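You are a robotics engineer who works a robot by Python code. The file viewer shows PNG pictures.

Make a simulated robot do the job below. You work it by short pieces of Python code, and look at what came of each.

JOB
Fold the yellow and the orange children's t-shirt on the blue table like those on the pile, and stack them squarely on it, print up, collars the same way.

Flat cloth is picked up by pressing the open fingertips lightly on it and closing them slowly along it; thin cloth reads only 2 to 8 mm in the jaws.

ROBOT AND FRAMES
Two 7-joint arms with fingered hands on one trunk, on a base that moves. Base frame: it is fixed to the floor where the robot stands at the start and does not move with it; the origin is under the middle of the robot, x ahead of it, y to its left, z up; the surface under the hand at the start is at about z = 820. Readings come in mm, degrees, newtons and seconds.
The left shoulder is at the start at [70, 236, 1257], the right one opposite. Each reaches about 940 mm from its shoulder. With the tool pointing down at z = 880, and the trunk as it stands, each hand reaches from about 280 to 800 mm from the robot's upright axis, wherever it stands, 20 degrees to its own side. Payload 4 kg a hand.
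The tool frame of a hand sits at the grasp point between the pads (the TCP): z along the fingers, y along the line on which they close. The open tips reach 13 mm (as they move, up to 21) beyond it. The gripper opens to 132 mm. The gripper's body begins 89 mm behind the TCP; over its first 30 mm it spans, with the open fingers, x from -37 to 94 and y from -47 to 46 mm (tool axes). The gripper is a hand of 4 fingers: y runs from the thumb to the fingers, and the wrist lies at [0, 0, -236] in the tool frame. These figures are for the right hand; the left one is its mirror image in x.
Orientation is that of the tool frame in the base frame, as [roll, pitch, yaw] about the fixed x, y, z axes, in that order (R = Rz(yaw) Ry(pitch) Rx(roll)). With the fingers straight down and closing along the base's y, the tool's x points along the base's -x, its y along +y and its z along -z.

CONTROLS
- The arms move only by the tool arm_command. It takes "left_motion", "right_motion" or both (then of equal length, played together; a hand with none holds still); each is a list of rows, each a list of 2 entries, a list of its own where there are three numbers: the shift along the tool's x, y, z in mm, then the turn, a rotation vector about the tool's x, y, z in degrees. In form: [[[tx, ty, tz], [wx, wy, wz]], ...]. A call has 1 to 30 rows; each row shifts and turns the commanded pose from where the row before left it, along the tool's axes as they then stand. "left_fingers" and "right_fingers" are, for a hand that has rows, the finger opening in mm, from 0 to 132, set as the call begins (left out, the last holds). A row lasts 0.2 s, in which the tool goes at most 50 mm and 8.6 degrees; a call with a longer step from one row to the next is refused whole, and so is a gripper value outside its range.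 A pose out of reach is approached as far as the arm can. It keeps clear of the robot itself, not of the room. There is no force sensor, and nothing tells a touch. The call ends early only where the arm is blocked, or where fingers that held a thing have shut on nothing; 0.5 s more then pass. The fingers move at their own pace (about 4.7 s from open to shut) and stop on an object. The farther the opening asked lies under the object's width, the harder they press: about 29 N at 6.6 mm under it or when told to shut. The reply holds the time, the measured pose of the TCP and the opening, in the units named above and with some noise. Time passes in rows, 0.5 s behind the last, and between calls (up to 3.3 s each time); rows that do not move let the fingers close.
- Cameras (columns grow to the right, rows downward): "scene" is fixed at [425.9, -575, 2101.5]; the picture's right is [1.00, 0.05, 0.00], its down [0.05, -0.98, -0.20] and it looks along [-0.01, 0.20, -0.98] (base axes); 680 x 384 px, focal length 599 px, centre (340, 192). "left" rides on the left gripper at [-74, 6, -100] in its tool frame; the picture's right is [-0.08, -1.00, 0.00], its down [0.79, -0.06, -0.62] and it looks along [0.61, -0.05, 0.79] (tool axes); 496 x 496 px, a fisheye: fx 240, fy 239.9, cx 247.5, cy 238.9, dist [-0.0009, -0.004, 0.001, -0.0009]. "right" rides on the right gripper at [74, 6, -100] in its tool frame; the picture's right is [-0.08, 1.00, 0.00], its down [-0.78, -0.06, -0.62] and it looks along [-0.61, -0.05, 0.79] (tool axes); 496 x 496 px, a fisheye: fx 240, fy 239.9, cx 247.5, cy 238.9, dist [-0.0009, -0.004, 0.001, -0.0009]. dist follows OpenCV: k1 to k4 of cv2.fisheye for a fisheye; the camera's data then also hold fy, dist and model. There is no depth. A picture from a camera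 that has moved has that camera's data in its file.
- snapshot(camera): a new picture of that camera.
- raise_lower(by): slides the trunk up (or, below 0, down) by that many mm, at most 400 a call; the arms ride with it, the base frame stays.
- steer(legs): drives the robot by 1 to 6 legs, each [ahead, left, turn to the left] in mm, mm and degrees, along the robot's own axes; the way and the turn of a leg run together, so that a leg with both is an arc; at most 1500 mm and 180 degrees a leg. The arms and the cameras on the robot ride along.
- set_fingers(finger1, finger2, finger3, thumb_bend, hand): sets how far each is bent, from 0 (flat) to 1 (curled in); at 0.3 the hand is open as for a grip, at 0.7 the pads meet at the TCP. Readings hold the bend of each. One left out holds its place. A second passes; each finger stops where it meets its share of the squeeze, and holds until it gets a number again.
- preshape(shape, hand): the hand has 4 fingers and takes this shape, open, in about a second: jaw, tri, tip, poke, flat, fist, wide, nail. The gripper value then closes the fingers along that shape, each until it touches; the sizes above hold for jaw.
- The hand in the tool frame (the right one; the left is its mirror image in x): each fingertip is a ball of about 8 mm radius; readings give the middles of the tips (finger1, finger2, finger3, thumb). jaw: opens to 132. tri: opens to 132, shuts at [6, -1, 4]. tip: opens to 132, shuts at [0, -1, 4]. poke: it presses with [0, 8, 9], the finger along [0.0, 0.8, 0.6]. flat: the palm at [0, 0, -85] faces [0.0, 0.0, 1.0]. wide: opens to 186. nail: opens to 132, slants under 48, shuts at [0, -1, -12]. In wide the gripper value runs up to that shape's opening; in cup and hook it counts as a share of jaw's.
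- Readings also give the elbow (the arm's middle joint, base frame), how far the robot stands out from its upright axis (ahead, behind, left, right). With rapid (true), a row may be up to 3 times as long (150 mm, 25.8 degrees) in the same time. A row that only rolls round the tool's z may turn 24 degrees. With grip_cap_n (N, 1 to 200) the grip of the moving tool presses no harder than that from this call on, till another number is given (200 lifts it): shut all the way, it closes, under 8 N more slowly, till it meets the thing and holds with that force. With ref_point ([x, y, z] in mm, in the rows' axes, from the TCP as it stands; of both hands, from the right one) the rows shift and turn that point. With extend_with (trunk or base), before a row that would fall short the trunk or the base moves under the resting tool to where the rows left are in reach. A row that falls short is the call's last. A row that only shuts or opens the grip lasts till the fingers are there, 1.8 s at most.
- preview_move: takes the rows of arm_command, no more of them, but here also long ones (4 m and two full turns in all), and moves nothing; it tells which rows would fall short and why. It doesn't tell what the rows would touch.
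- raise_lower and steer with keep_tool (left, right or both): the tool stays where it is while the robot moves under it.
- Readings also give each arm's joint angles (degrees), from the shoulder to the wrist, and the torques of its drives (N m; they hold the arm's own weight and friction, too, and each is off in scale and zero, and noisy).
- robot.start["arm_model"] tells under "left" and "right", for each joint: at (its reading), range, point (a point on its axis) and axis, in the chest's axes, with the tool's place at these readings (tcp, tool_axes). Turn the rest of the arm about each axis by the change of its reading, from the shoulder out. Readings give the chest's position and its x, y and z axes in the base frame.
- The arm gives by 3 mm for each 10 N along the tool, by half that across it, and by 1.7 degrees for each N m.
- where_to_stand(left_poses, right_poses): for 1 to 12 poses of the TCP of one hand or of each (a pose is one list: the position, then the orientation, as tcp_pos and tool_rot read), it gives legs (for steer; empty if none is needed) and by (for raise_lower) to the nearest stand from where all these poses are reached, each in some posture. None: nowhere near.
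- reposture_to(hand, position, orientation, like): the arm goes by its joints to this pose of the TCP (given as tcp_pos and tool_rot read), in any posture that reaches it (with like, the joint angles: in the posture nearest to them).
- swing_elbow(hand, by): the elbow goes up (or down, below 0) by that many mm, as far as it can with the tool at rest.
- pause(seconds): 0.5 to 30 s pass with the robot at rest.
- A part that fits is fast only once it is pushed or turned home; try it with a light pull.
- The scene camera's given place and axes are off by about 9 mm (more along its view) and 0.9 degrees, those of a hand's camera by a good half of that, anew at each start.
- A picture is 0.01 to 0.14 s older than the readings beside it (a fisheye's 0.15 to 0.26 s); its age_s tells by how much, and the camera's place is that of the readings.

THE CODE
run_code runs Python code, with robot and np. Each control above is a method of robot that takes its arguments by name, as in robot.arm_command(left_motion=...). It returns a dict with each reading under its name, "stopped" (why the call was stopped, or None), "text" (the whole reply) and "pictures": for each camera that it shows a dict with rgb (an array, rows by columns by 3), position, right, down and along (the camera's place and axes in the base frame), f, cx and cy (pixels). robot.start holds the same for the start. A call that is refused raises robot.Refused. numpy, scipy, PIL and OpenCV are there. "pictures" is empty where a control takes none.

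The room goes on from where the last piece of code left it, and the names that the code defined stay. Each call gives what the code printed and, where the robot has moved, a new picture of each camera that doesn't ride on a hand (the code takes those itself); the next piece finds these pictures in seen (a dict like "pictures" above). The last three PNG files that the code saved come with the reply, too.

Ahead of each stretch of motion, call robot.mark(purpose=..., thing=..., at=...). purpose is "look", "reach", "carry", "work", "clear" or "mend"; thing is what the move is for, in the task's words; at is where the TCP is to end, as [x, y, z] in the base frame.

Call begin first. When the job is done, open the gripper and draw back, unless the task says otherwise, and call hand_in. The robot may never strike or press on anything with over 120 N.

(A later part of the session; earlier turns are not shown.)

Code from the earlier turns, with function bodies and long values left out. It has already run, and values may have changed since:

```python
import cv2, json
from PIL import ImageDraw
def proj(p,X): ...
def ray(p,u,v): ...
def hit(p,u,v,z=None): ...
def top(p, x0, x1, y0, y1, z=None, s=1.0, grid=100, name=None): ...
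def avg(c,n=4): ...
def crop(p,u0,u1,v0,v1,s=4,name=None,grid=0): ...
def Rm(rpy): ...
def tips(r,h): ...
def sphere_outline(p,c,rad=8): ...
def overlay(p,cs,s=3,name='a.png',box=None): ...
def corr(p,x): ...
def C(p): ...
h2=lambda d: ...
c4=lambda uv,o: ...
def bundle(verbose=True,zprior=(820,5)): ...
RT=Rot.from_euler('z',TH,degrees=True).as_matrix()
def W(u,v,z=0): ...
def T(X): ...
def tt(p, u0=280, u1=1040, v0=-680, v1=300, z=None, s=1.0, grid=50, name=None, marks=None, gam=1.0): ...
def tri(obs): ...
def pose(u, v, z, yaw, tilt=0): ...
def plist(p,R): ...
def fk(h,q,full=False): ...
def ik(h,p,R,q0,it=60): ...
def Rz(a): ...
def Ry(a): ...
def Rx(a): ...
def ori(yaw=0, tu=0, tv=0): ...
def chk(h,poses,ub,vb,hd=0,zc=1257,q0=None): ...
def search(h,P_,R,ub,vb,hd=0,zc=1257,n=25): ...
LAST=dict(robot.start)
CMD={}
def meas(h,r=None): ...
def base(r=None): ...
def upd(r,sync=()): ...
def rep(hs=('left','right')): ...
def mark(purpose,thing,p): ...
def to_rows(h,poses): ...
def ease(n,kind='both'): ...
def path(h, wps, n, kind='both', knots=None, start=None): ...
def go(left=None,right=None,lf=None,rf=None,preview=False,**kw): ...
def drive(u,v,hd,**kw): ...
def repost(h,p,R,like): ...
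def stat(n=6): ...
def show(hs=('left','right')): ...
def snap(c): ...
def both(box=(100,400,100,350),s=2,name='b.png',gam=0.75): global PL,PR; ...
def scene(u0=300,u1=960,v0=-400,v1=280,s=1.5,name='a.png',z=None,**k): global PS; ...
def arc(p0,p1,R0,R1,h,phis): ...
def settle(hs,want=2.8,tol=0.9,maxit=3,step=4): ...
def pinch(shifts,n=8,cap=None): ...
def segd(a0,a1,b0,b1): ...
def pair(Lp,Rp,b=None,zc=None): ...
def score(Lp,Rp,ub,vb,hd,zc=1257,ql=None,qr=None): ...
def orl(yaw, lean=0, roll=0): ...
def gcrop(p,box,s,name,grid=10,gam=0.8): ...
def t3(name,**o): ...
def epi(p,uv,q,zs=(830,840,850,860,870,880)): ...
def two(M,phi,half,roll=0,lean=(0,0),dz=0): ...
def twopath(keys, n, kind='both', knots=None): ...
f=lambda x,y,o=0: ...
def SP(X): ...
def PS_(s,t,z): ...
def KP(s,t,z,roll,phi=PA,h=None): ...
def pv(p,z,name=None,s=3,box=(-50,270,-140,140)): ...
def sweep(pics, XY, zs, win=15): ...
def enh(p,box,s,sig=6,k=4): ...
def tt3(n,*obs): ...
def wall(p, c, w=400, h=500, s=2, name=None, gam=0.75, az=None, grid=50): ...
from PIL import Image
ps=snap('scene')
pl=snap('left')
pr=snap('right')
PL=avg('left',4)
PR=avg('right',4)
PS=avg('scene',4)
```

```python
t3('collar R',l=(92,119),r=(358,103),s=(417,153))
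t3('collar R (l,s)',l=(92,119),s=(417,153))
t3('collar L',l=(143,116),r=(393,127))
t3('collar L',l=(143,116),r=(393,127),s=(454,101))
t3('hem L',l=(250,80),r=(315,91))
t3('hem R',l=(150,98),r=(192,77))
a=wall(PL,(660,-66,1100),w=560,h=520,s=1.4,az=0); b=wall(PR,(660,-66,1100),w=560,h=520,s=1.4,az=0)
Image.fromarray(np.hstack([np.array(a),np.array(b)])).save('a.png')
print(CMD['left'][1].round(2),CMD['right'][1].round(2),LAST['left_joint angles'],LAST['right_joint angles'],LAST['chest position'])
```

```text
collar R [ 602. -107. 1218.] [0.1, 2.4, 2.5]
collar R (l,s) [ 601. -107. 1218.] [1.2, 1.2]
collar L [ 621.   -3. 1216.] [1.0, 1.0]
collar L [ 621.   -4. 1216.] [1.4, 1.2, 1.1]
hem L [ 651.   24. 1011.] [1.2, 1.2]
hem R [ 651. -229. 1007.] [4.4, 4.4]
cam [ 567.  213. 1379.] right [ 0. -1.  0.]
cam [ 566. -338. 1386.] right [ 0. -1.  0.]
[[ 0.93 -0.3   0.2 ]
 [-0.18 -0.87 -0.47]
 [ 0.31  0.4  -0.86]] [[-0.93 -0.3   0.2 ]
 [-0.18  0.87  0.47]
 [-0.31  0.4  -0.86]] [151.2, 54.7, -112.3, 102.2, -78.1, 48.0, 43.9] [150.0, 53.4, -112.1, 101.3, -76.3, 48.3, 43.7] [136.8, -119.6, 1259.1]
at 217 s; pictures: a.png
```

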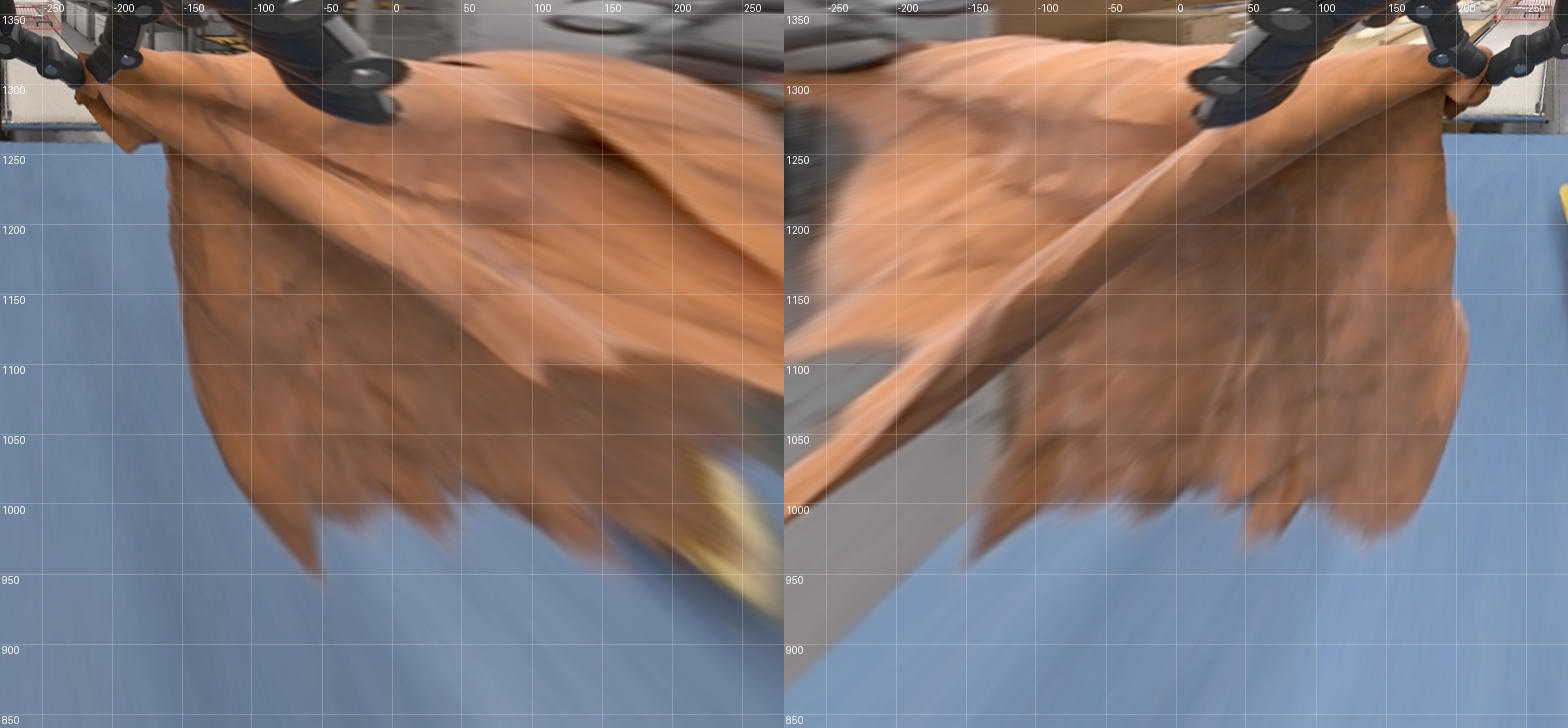

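```python
def setlay(al,o):
    global AL,O_,a_,b_,ROT
    AL=al; O_=np.array([o[0],o[1],0.]); ROT=al-180; a_=Rz(ROT)@np.array([-1.,0,0]); b_=Rz(ROT)@np.array([0,1.,0])
def SH(x,y,z): return O_+x*a_+y*b_+np.array([0,0,z])
def HS(P): d=np.array(P,float)-O_; return np.array([d@a_,d@b_,d[2]])
def so(yaw,th=0,tb=0): return Rz(ROT)@ori(yaw,th,tb)   # th: fingers toward the hem, tb: toward +b
for al,o in [(235,(630,-50)),(245,(630,-60)),(255,(620,-70))]:
    setlay(al,o)
    Lp=[(SH(-245,245,1135),so(160,20,-25)),(SH(-80,245,1020),so(158,15,-25)),(SH(75,245,940),so(155,10,-22)),(SH(115,243,845),so(150,0,-20))]
    Rp=[(SH(-245,-245,1135),so(20,40,12)),(SH(-80,-245,1020),so(22,30,14)),(SH(75,-245,940),so(25,15,16)),(SH(115,-243,845),so(30,5,18))]
    print(al,[p.round(0).tolist() for p,_ in Lp],[p.round(0).tolist() for p,_ in Rp])
    for B in [(166,-66,0),(166,-200,0),(166,-280,10),(150,-280,20),(130,-230,25),(120,-280,35)]:
        sl,sr=score(Lp,Rp,*B)
        d=[Rz(-B[2])@(p-[B[0],B[1],0]) for p,_ in Lp[-1:]]
        print('  ',B,sl,sr,d[0].round(0))
```

```text
235 [[570.0, 291.0, 1135.0], [475.0, 156.0, 1020.0], [386.0, 29.0, 940.0], [365.0, -5.0, 845.0]] [[971.0, 10.0, 1135.0], [877.0, -125.0, 1020.0], [788.0, -252.0, 940.0], [763.0, -284.0, 845.0]]
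   (166, -66, 0) [-65, -187, -129, -41] [6, 31, 18, 15] [199.  61. 845.]
   (166, -200, 0) [12, -155, -385, -146] [-40, 27, 22, 17] [199. 195. 845.]
   (166, -280, 10) [-11, -17, -214, -80] [-34, 34, 22, 19] [244. 236. 845.]
   (150, -280, 20) [9, 6, -104, -18] [-10, -1012, -49, -38] [296. 185. 845.]
   (130, -230, 25) [14, 7, -70, 2] [21, 26, 18, 17] [308. 105. 845.]
   (120, -280, 35) [20, 21, 3, 12] [23, 25, 17, 17] [359.  85. 845.]
245 [[511.0, 266.0, 1135.0], [442.0, 116.0, 1020.0], [376.0, -24.0, 940.0], [361.0, -62.0, 845.0]] [[956.0, 59.0, 1135.0], [886.0, -91.0, 1020.0], [820.0, -232.0, 940.0], [802.0, -267.0, 845.0]]
   (166, -66, 0) [-123, -224, -74, -7] [-14, 25, 18, 9] [195.   4. 845.]
   (166, -200, 0) [-15, -261, -488, -399] [-59, 14, 22, 7] [195. 138. 845.]
   (166, -280, 10) [-9, -125, -409, -103] [-60, 21, 21, 18] [230. 181. 845.]
   (150, -280, 20) [2, -43, -150, -44] [-37, -1012, -23, -104] [273. 133. 845.]
   (130, -230, 25) [9, -26, -86, 0] [-12, -113, 0, -45] [281.  55. 845.]
   (120, -280, 35) [16, 11, -18, 8] [-1, -125, -6, -18] [323.  41. 845.]
255 [[447.0, 230.0, 1135.0], [404.0, 71.0, 1020.0], [364.0, -79.0, 940.0], [356.0, -118.0, 845.0]] [[920.0, 103.0, 1135.0], [877.0, -56.0, 1020.0], [837.0, -206.0, 940.0], [825.0, -244.0, 845.0]]
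   (166, -66, 0) [-179, -190, -54, -14] [-19, 15, 7, -78] [190. -52. 845.]
   (166, -200, 0) [-335, -229, -160, -46] [-80, -4, 4, -98] [190.  82. 845.]
   (166, -280, 10) [-9, -265, -554, -70] [-77, 7, 18, -25] [215. 126. 845.]
   (150, -280, 20) [-33, -123, -128, -39] [-46, 23, 19, 13] [248.  82. 845.]
   (130, -230, 25) [3, -95, -56, 3] [-18, -62, -18, -71] [252.   6. 845.]
   (120, -280, 35) [11, -5, -27, 7] [-14, -81, -11, -58] [286.  -3. 845.]
at 217 s; pictures: none, as the robot has not moved
```

```python
setlay(235,(622,-55))
def rode(h,B):
    ub,vb,hd=base(); p,R=CMD[h]; D=Rz(B[2]-hd)
    return D@(p-[ub,vb,0])+[B[0],B[1],0],D@R
def laykeys():
    Lk=[(SH(-255,245,1150),so(162,20,-22)),(SH(-80,245,1015),so(158,12,-20)),(SH(70,245,945),so(155,5,-16)),(SH(115,243,848),so(150,0,-14))]
    Rk=[(SH(-255,-245,1150),so(18,35,16)),(SH(-80,-245,1015),so(22,25,16)),(SH(70,-245,945),so(25,12,16)),(SH(115,-243,848),so(30,3,14))]
    return Lk,Rk
for B in [(130,-230,25),(120,-280,35),(120,-260,30),(110,-300,30),(100,-260,30),(130,-300,35),(110,-240,35)]:
    Lk,Rk=laykeys()
    Lp=path('left',Lk,16,'lin',start=rode('left',B)); Rp=path('right',Rk,16,'lin',start=rode('right',B))
    sl,sr=score(Lp,Rp,*B); print(B,'\n ',sl,'\n ',sr)
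```

```text
(130, -230, 25) 
  [6, 8, 10, 11, 12, 13, 13, 13, 13, 8, 3, -15, -39, -42, -24, 2] 
  [13, 16, 22, 9, -2, -18, -15, -8, 20, 24, 22, 20, 18, 16, 15, 16]
(120, -280, 35) 
  [9, 12, 14, 15, 17, 17, 18, 18, 18, 18, 18, 13, 8, 6, 7, 12] 
  [11, 14, 18, 5, -8, -23, -6, 7, 28, 22, 21, 19, 17, 15, 14, 15]
(120, -260, 30) 
  [8, 10, 12, 14, 15, 15, 16, 16, 16, 16, 12, 7, 2, 1, 3, 7] 
  [12, 15, 19, 5, -23, -23, -16, -13, 19, 23, 22, 20, 18, 16, 15, 16]
(110, -300, 30) 
  [7, 10, 12, 13, 14, 15, 16, 16, 16, 16, 16, 13, 7, 5, 6, 11] 
  [12, 16, 12, -15, -35, -42, -41, -37, -22, 24, 23, 21, 19, 17, 16, 16]
(100, -260, 30) 
  [8, 11, 13, 14, 15, 16, 16, 17, 17, 17, 17, 11, 6, 5, 6, 11] 
  [12, 15, 13, -4, -34, -38, -34, -30, 2, 29, 22, 20, 17, 16, 15, 15]
(130, -300, 35) 
  [9, 11, 13, 15, 16, 17, 17, 18, 18, 18, 17, 13, 8, 6, 7, 11] 
  [11, 15, 19, 6, -6, -24, -7, 7, 28, 22, 22, 20, 17, 16, 15, 16]
(110, -240, 35) 
  [9, 13, 15, 16, 17, 18, 18, 18, 19, 19, 18, 12, 7, 6, 8, 12] 
  [11, 13, 18, 7, 1, -2, 6, 12, 25, 21, 20, 18, 15, 13, 13, 14]
at 217 s; pictures: none, as the robot has not moved
```

```python
for nm,(x,y) in dict(colA=(453/2,405/2),colB=(517/2,272/2),chestA=(440/2,290/2),chestB=(575/2,30/2),chestC=(170/2,130/2)).items():
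    print(nm,[T(hit(C(PS),x,y,z)).round(0).tolist() for z in (150,300,850,1000,1150,1300)])
gcrop(PS,(0,340,0,384),3,'a.png',grid=40,gam=0.7)
```

```text
colA [[77.0, -175.0, 150.0], [117.0, -191.0, 300.0], [265.0, -251.0, 850.0], [305.0, -267.0, 1000.0], [346.0, -283.0, 1150.0], [386.0, -300.0, 1300.0]]
colB [[78.0, 77.0, 150.0], [118.0, 41.0, 300.0], [266.0, -89.0, 850.0], [306.0, -125.0, 1000.0], [346.0, -161.0, 1150.0], [387.0, -196.0, 1300.0]]
chestA [[-30.0, -3.0, 150.0], [19.0, -33.0, 300.0], [197.0, -141.0, 850.0], [245.0, -170.0, 1000.0], [294.0, -200.0, 1150.0], [342.0, -229.0, 1300.0]]
chestB [[-17.0, 528.0, 150.0], [31.0, 458.0, 300.0], [205.0, 200.0, 850.0], [253.0, 130.0, 1000.0], [300.0, 60.0, 1150.0], [348.0, -11.0, 1300.0]]
chestC [[-595.0, 76.0, 150.0], [-503.0, 41.0, 300.0], [-166.0, -90.0, 850.0], [-74.0, -125.0, 1000.0], [18.0, -161.0, 1150.0], [110.0, -196.0, 1300.0]]
at 217 s; pictures: a.png
```

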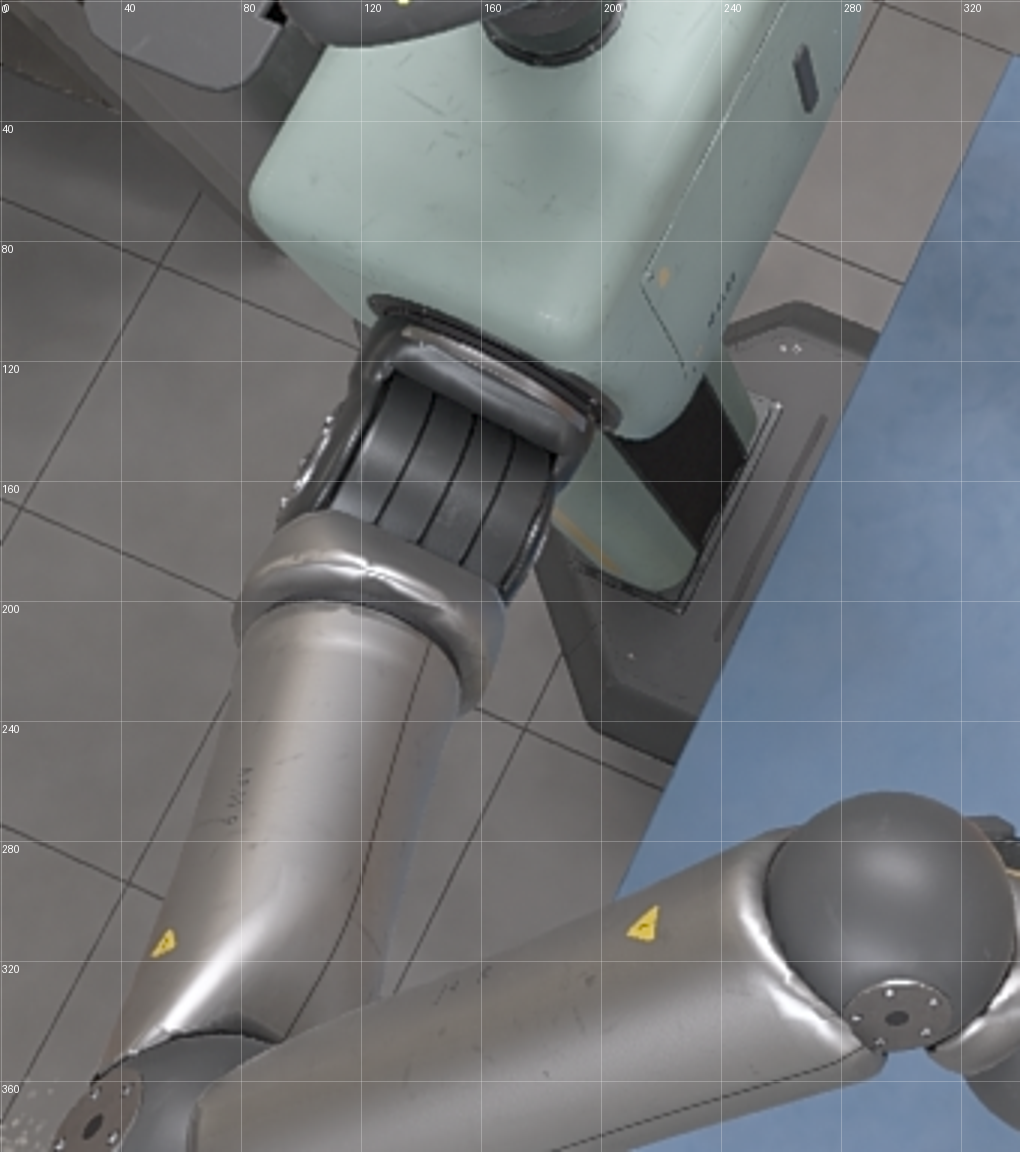

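```python
mark('carry','orange t-shirt',SH(70,-245,945))
r=drive(110,-240,35); print(base(),r['stopped']); show(['left','right'])
print(CMD['left'][0].round(0),CMD['right'][0].round(0))
PS=avg('scene',1); Image.fromarray(PS['rgb']).resize((1360,768),Image.LANCZOS).save('a.png')
both((40,470,40,300),2,'b.png')
```

```text
(np.float64(109.38816167666285), np.float64(-230.76810889938903), 35.5) None
left z 1315.5 err [0. 0. 0.] w 0.0 tq [12.07, -9.37, 9.18, -3.16, 0.55, -0.07, -0.25] tips [[77.7, 4.0], [6.7, 5.6], [78.1, 4.0], [-9.6, 3.5]]
right z 1315.4 err [0. 0. 0.] w 11.7 tq [13.06, -6.61, 6.62, -6.19, 0.91, -0.1, -0.1] tips [[78.6, 3.4], [5.6, 1.0], [77.5, 3.7], [-10.9, 0.7]]
[ 373.  234. 1316.] [ 635. -121. 1315.]
at 221 s; pictures: scene, a.png, b.png
```

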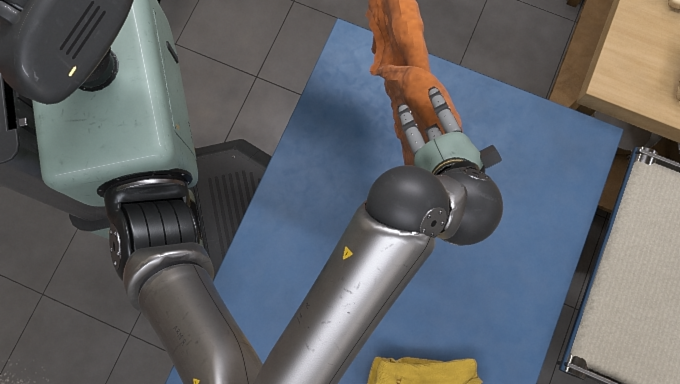

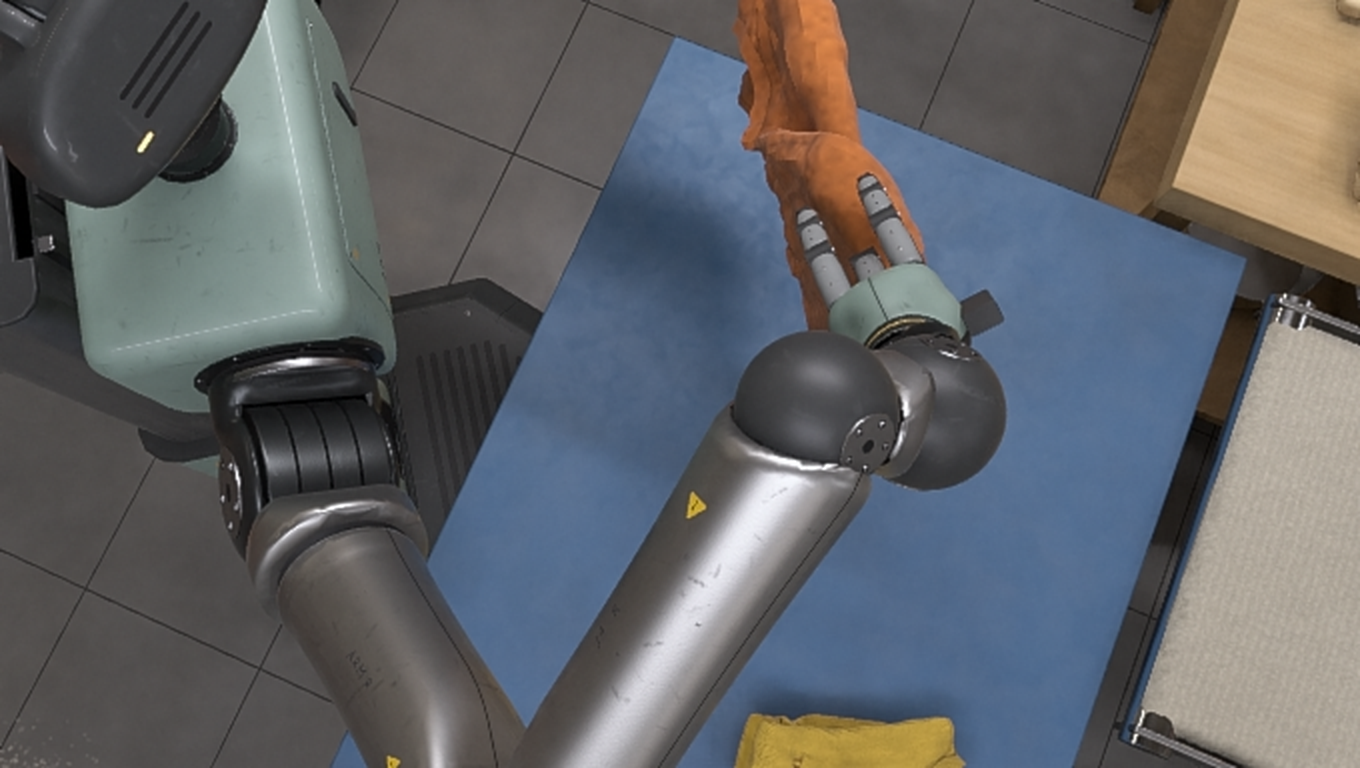

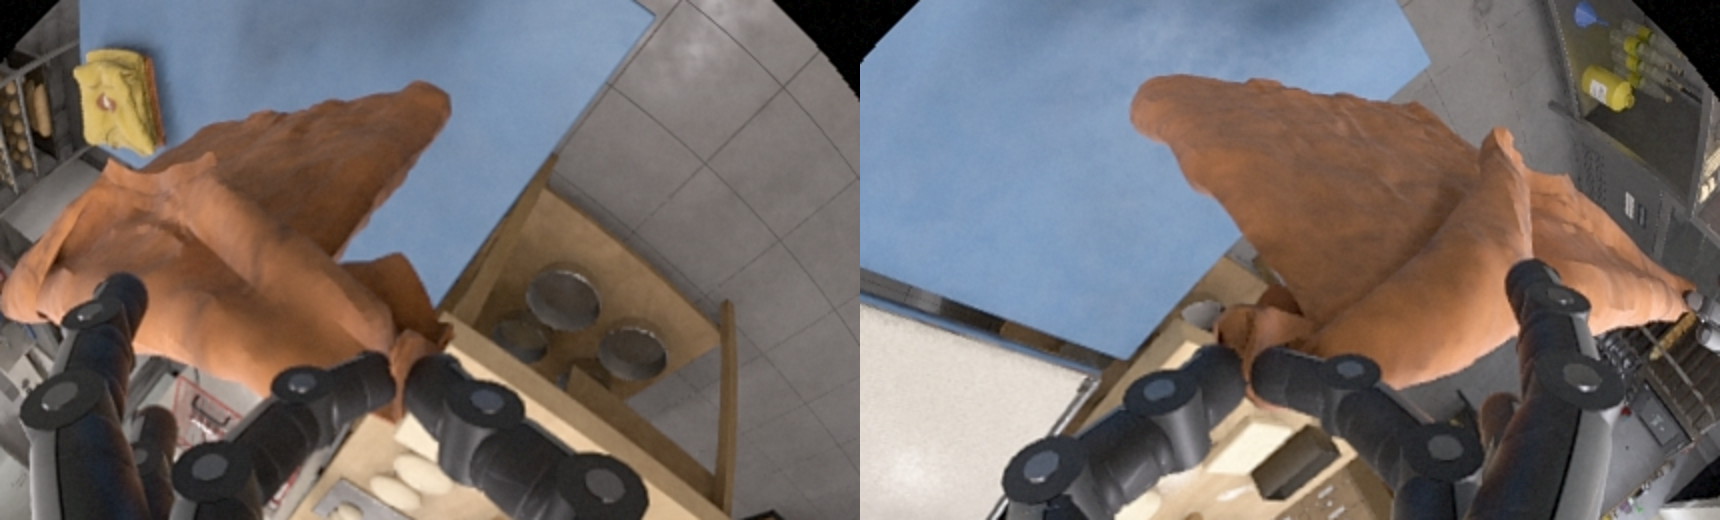

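```python
hs=234
Lk=[(SH(-245,hs,1165),so(162,20,-24))]; Rk=[(SH(-245,-hs,1165),so(18,35,18))]
n=13
Lp=path('left',Lk,n); Rp=path('right',Rk,n)
print([round(np.linalg.norm(l[0]-r[0])) for l,r in zip(Lp,Rp)])
print(score(Lp,Rp,*base()))
r=go(Lp,Rp,preview=True)
```

```text
[441, 441, 442, 443, 445, 447, 450, 453, 457, 460, 464, 466, 468]
([5, 6, 8, 9, 11, 13, 14, 15, 16, 17, 17, 18, 18], [6, 7, 8, 10, 12, 13, 15, 17, 18, 20, 25, 20, 15])
every row is in reach
left fingertips at the last pose, as now bent (base frame): [[632.0, -20.0, 1173.0], [638.0, 53.0, 1162.0], [671.0, -6.0, 1193.0], [633.0, 70.0, 1160.0]]
right fingertips at the last pose, as now bent (base frame): [[824.0, -291.0, 1156.0], [893.0, -321.0, 1165.0], [847.0, -264.0, 1184.0], [907.0, -330.0, 1163.0]]
at 221 s; pictures: scene
```

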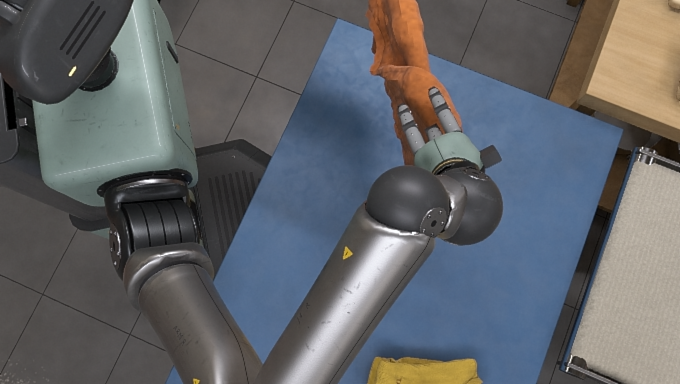

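```python
Rk=[(SH(-245,-hs,1165),so(14,33,25))]
Rp=path('right',Rk,n)
print(score(Lp,Rp,*base()))
r=robot.preview_move(left_motion=to_rows('left',Lp),right_motion=to_rows('right',Rp)); print(r['text'])
if 'every row is in reach' in r['text']:
    mark('carry','orange t-shirt',Rk[0][0])
    go(Lp,Rp); show(['left','right'])
    both((40,470,40,300),2,'b.png')
```

```text
([5, 6, 8, 9, 11, 13, 14, 15, 16, 17, 17, 18, 18], [6, 7, 9, 10, 12, 14, 16, 17, 19, 24, 15, 9, 4])
every row is in reach
left fingertips at the last pose, as now bent (base frame): [[632.0, -20.0, 1173.0], [638.0, 53.0, 1162.0], [671.0, -6.0, 1193.0], [633.0, 70.0, 1160.0]]
right fingertips at the last pose, as now bent (base frame): [[824.0, -290.0, 1169.0], [893.0, -321.0, 1166.0], [851.0, -265.0, 1197.0], [906.0, -330.0, 1162.0]]
left z 1165.0 err [ 1.5 -0.6 -1.3] w 0.0 tq [20.86, -2.2, 10.61, -2.65, -0.09, -0.44, -0.24] tips [[77.7, 4.0], [6.7, 5.6], [78.1, 4.0], [-9.6, 3.5]]
right z 1165.0 err [ 3.   2.7 -1. ] w 11.2 tq [27.96, 0.75, 1.1, -8.82, 0.77, -0.6, -0.04] tips [[78.6, 3.4], [5.6, 1.0], [77.5, 3.7], [-10.9, 0.7]]
at 225 s; pictures: scene, b.png
```

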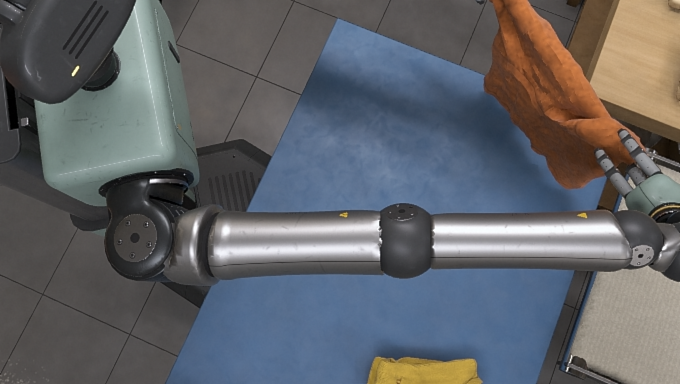

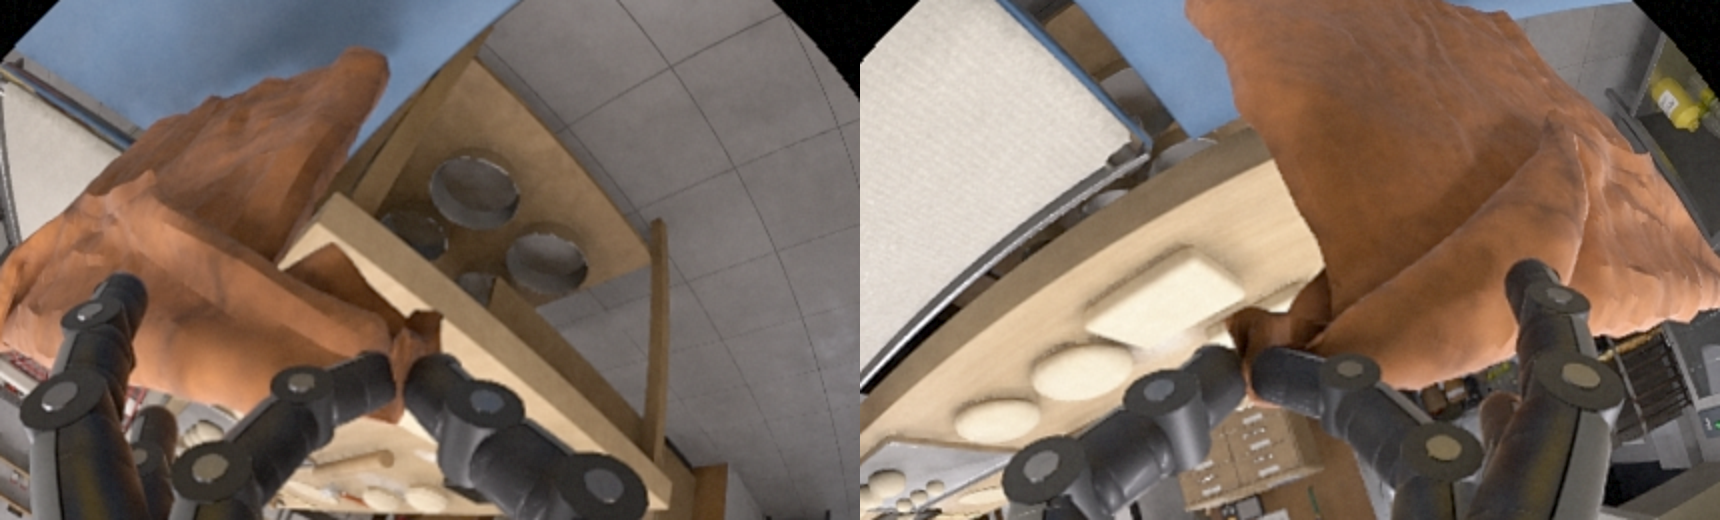

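```python
PS=avg('scene',3)
gcrop(PS,(460,680,0,220),5,'a.png',grid=20,gam=0.8)
wall(PS,SH(-245,0,1010),w=600,h=400,s=2,name='c.png',az=55)
both((40,470,0,300),2,'b.png')
```

```text
cam [ 602. -386. 2101.] right [ 0.82 -0.57  0.  ]
at 226 s; pictures: a.png, c.png, b.png
```

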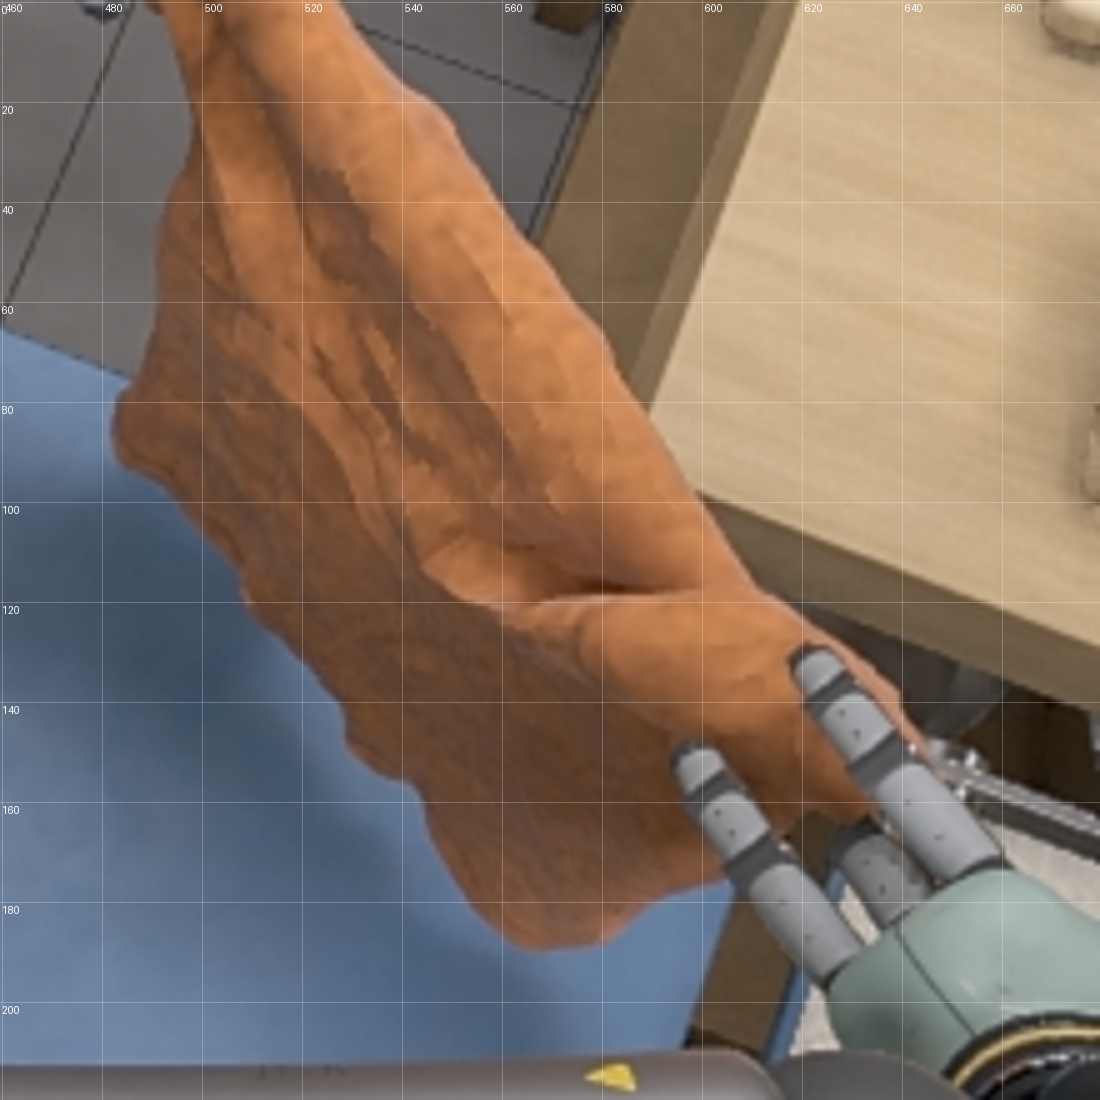

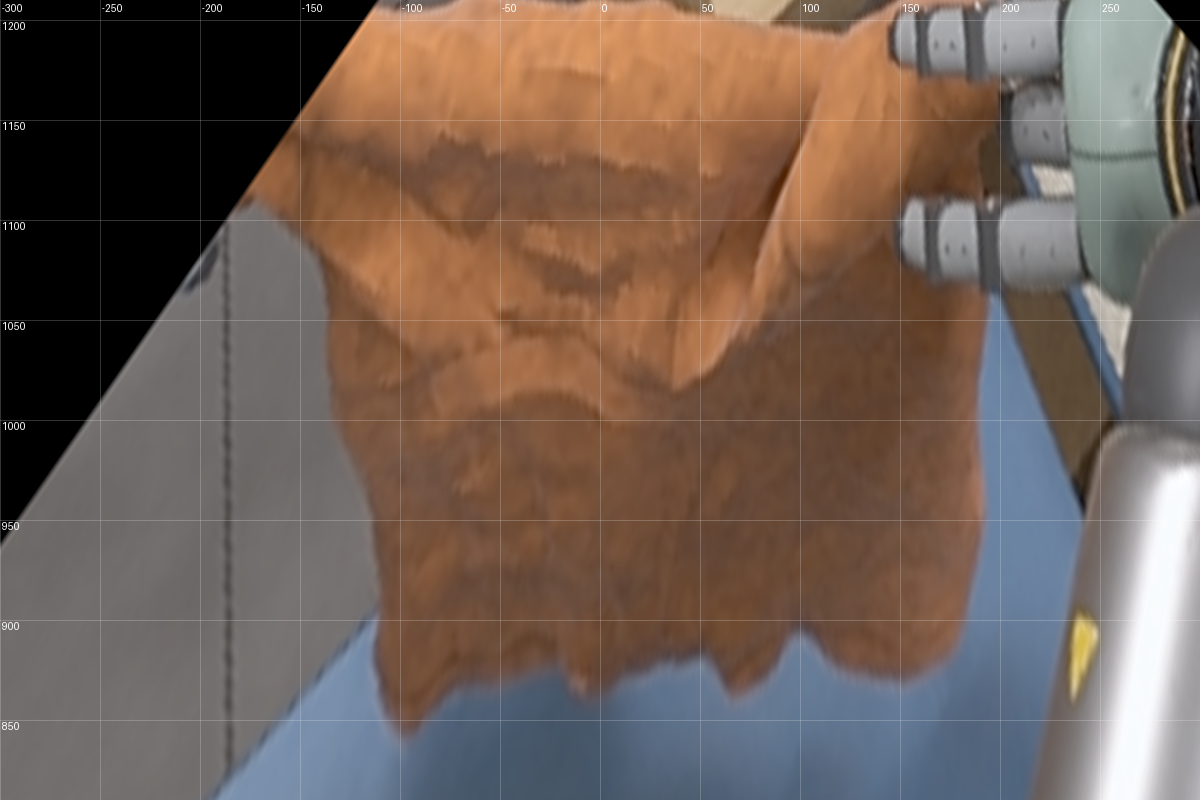

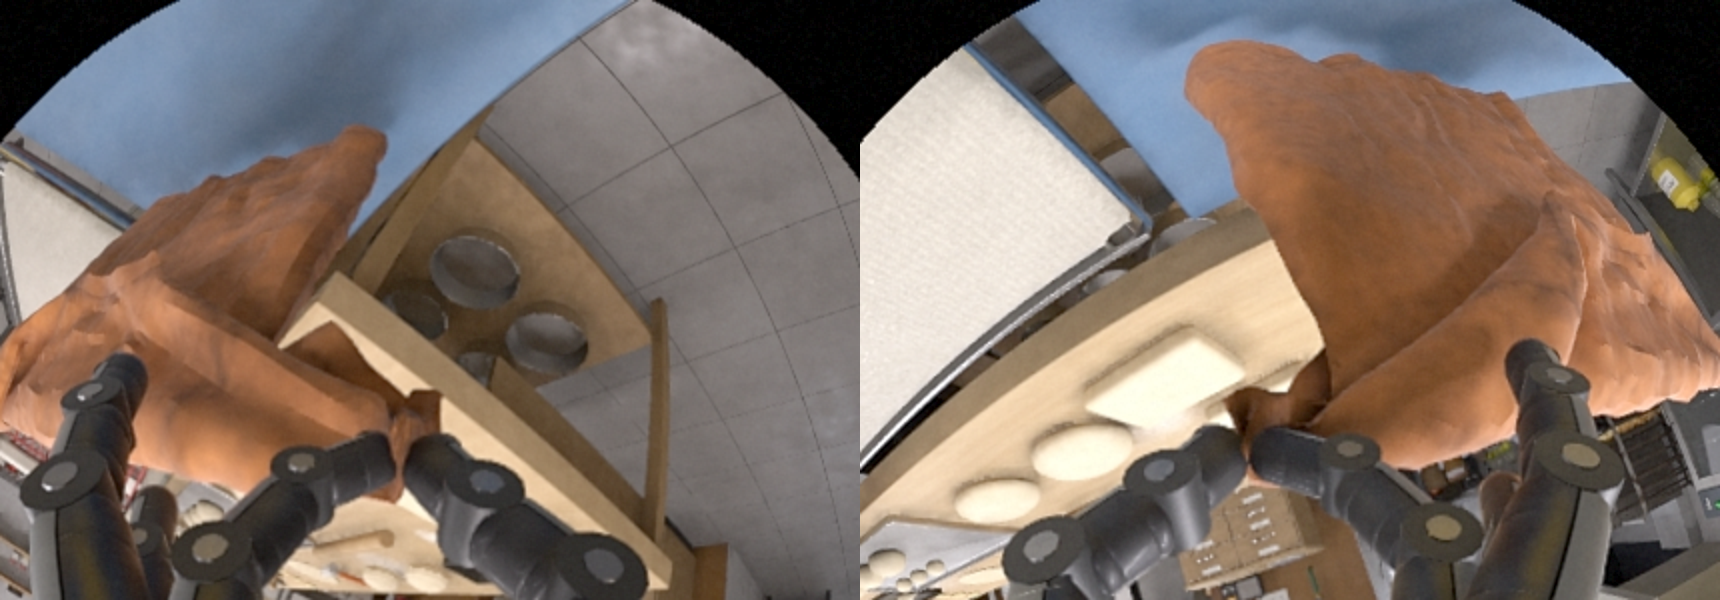

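```python
hs=238
Lk=[(SH(-205,236,1118),so(161,18,-24)),(SH(-70,hs,1018),so(158,12,-22)),(SH(72,hs,952),so(156,4,-18))]
Rk=[(SH(-205,-236,1118),so(15,31,25)),(SH(-70,-hs,1018),so(20,20,23)),(SH(72,-hs,952),so(24,6,20))]
n=15; kn=[0,0.16,0.6,1]
Lp=path('left',Lk,n,knots=kn); Rp=path('right',Rk,n,knots=kn)
print(score(Lp,Rp,*base()))
r=robot.preview_move(left_motion=to_rows('left',Lp),right_motion=to_rows('right',Rp)); print(r['text'])
def shv(p=None,x0=-330,x1=330,y0=-330,y1=330,s=1.5,z=826,name='a.png',gam=0.9,grid=50,lines=(88,-88)):
    # shirt-frame view: up = toward the hem, left = +b
    p=p or PS; q=C(p); xs=x0+np.arange(int((x1-x0)*s))/s; ys=y1-np.arange(int((y1-y0)*s))/s
    Y,X=np.meshgrid(ys,xs); P=O_+X[...,None]*a_+Y[...,None]*b_+np.array([0,0,z])
    uv=proj(q,P@RT.T).astype(np.float32); im=cv2.remap(p['rgb'],uv[...,0],uv[...,1],cv2.INTER_CUBIC)
    I=Image.fromarray((255*(im/255)**gam).astype(np.uint8)); D=ImageDraw.Draw(I,'RGBA')
    for x in np.arange(np.ceil(x0/grid)*grid,x1,grid): D.line([(0,(x-x0)*s),(I.width,(x-x0)*s)],fill=(255,255,255,45)); D.text((2,(x-x0)*s+1),f'{x:.0f}')
    for y in np.arange(np.ceil(y0/grid)*grid,y1,grid): D.line([((y1-y)*s,0),((y1-y)*s,I.height)],fill=(255,255,255,45)); D.text(((y1-y)*s+2,1),f'{y:.0f}')
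    for y in lines: D.line([((y1-y)*s,0),((y1-y)*s,I.height)],fill=(0,255,0,90))
    if name: I.save(name)
    return I
if 'every row is in reach' in r['text']:
    mark('carry','orange t-shirt',Rk[-1][0])
    go(Lp,Rp); show(['left','right'])
    PS=avg('scene',2); shv(); both((20,490,0,330),2,'b.png')
```

```text
([19, 19, 19, 19, 19, 20, 20, 20, 19, 15, 13, 10, 8, 7, 6], [7, 11, 17, 22, 25, 21, 19, 18, 16, 15, 13, 12, 11, 10, 9])
every row is in reach
left fingertips at the last pose, as now bent (base frame): [[360.0, -195.0, 964.0], [372.0, -123.0, 948.0], [405.0, -186.0, 972.0], [369.0, -106.0, 946.0]]
right fingertips at the last pose, as now bent (base frame): [[560.0, -487.0, 964.0], [633.0, -504.0, 953.0], [585.0, -450.0, 975.0], [648.0, -512.0, 948.0]]
left z 952.0 err [ 2.6 -2.1 -0.2] w 0.0 tq [15.11, -0.52, 8.33, 2.02, -0.87, 0.54, -0.23] tips [[77.7, 4.0], [6.7, 5.6], [78.1, 4.0], [-9.6, 3.5]]
right z 952.0 err [ 1.1  0.1 -2.1] w 11.2 tq [18.88, -3.12, 7.75, -4.04, 0.09, -0.71, -0.05] tips [[78.6, 3.4], [5.6, 1.0], [77.5, 3.7], [-10.9, 0.7]]
at 230 s; pictures: scene, a.png, b.png
```

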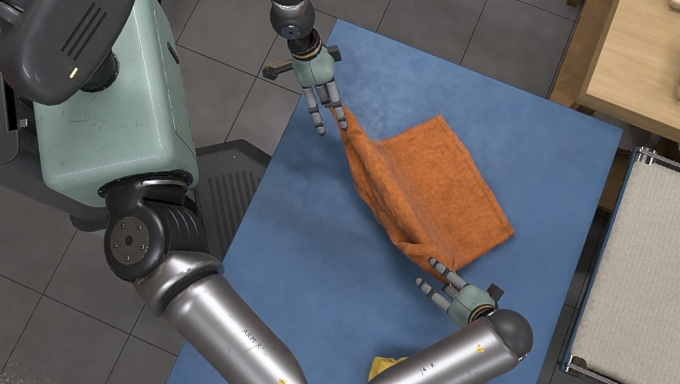

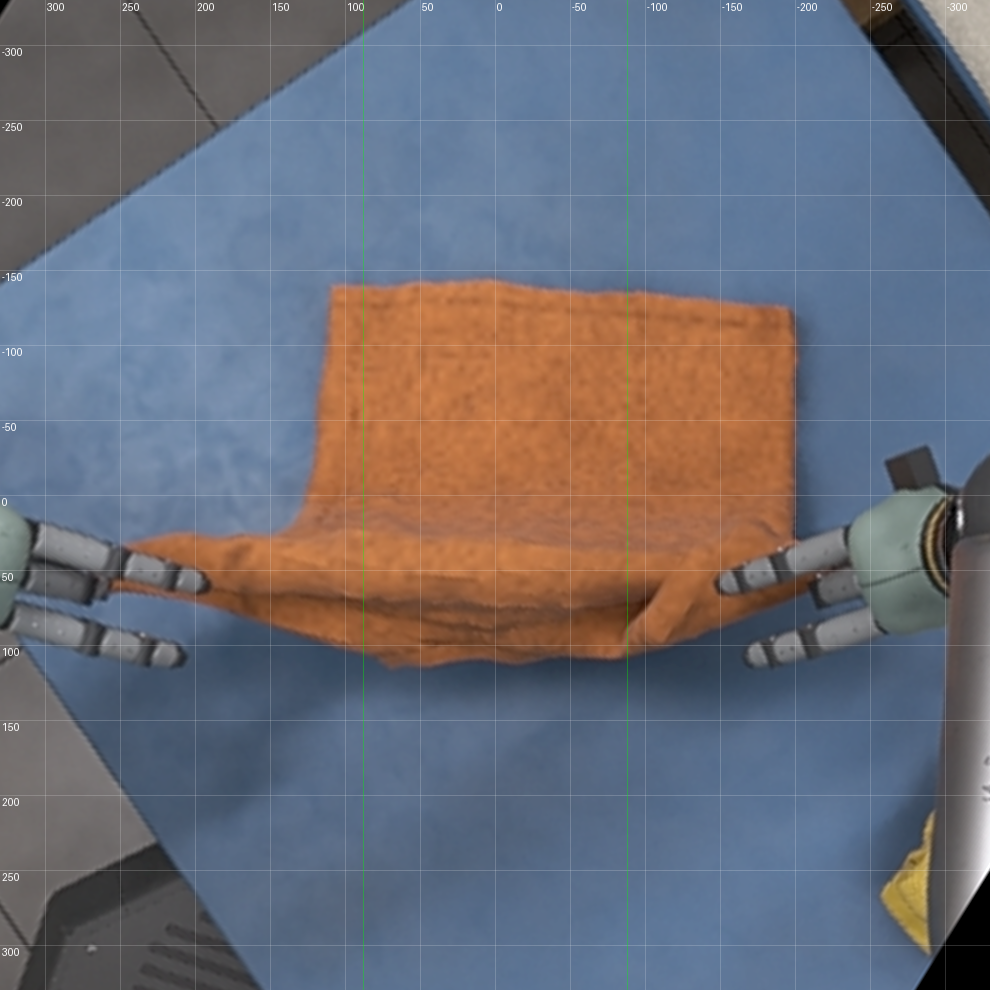

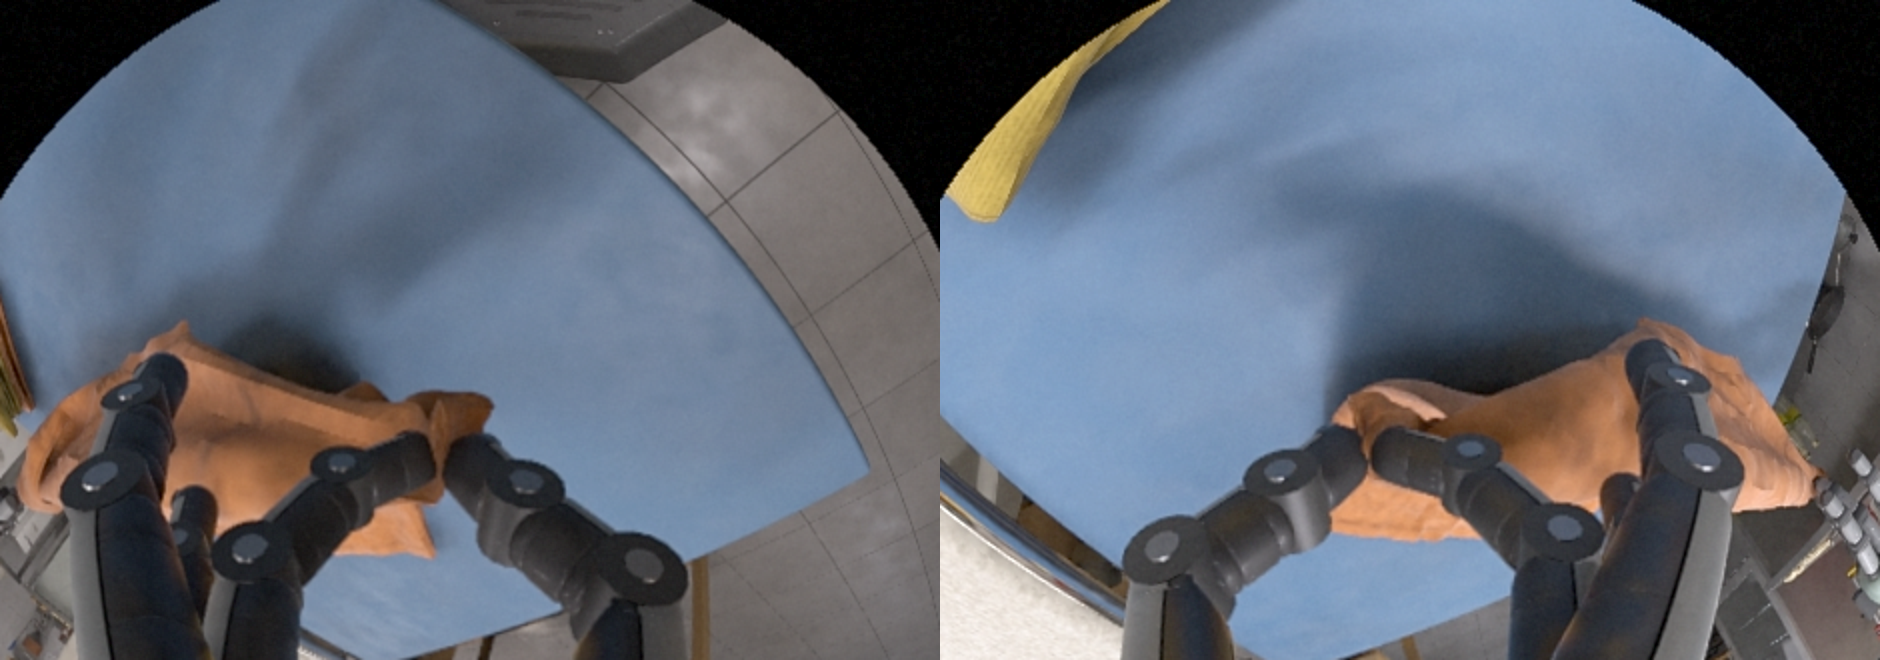

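```python
PS=avg('scene',5); PL=avg('left',3); PR=avg('right',3)
gcrop(PS,(310,530,85,305),5,'a.png',grid=20,gam=0.85)
gcrop(PL,(20,290,140,300),5,'b.png',grid=20,gam=0.75)
gcrop(PR,(195,475,140,300),5,'c.png',grid=20,gam=0.75)
```

```text
at 230 s; pictures: a.png, b.png, c.png
```

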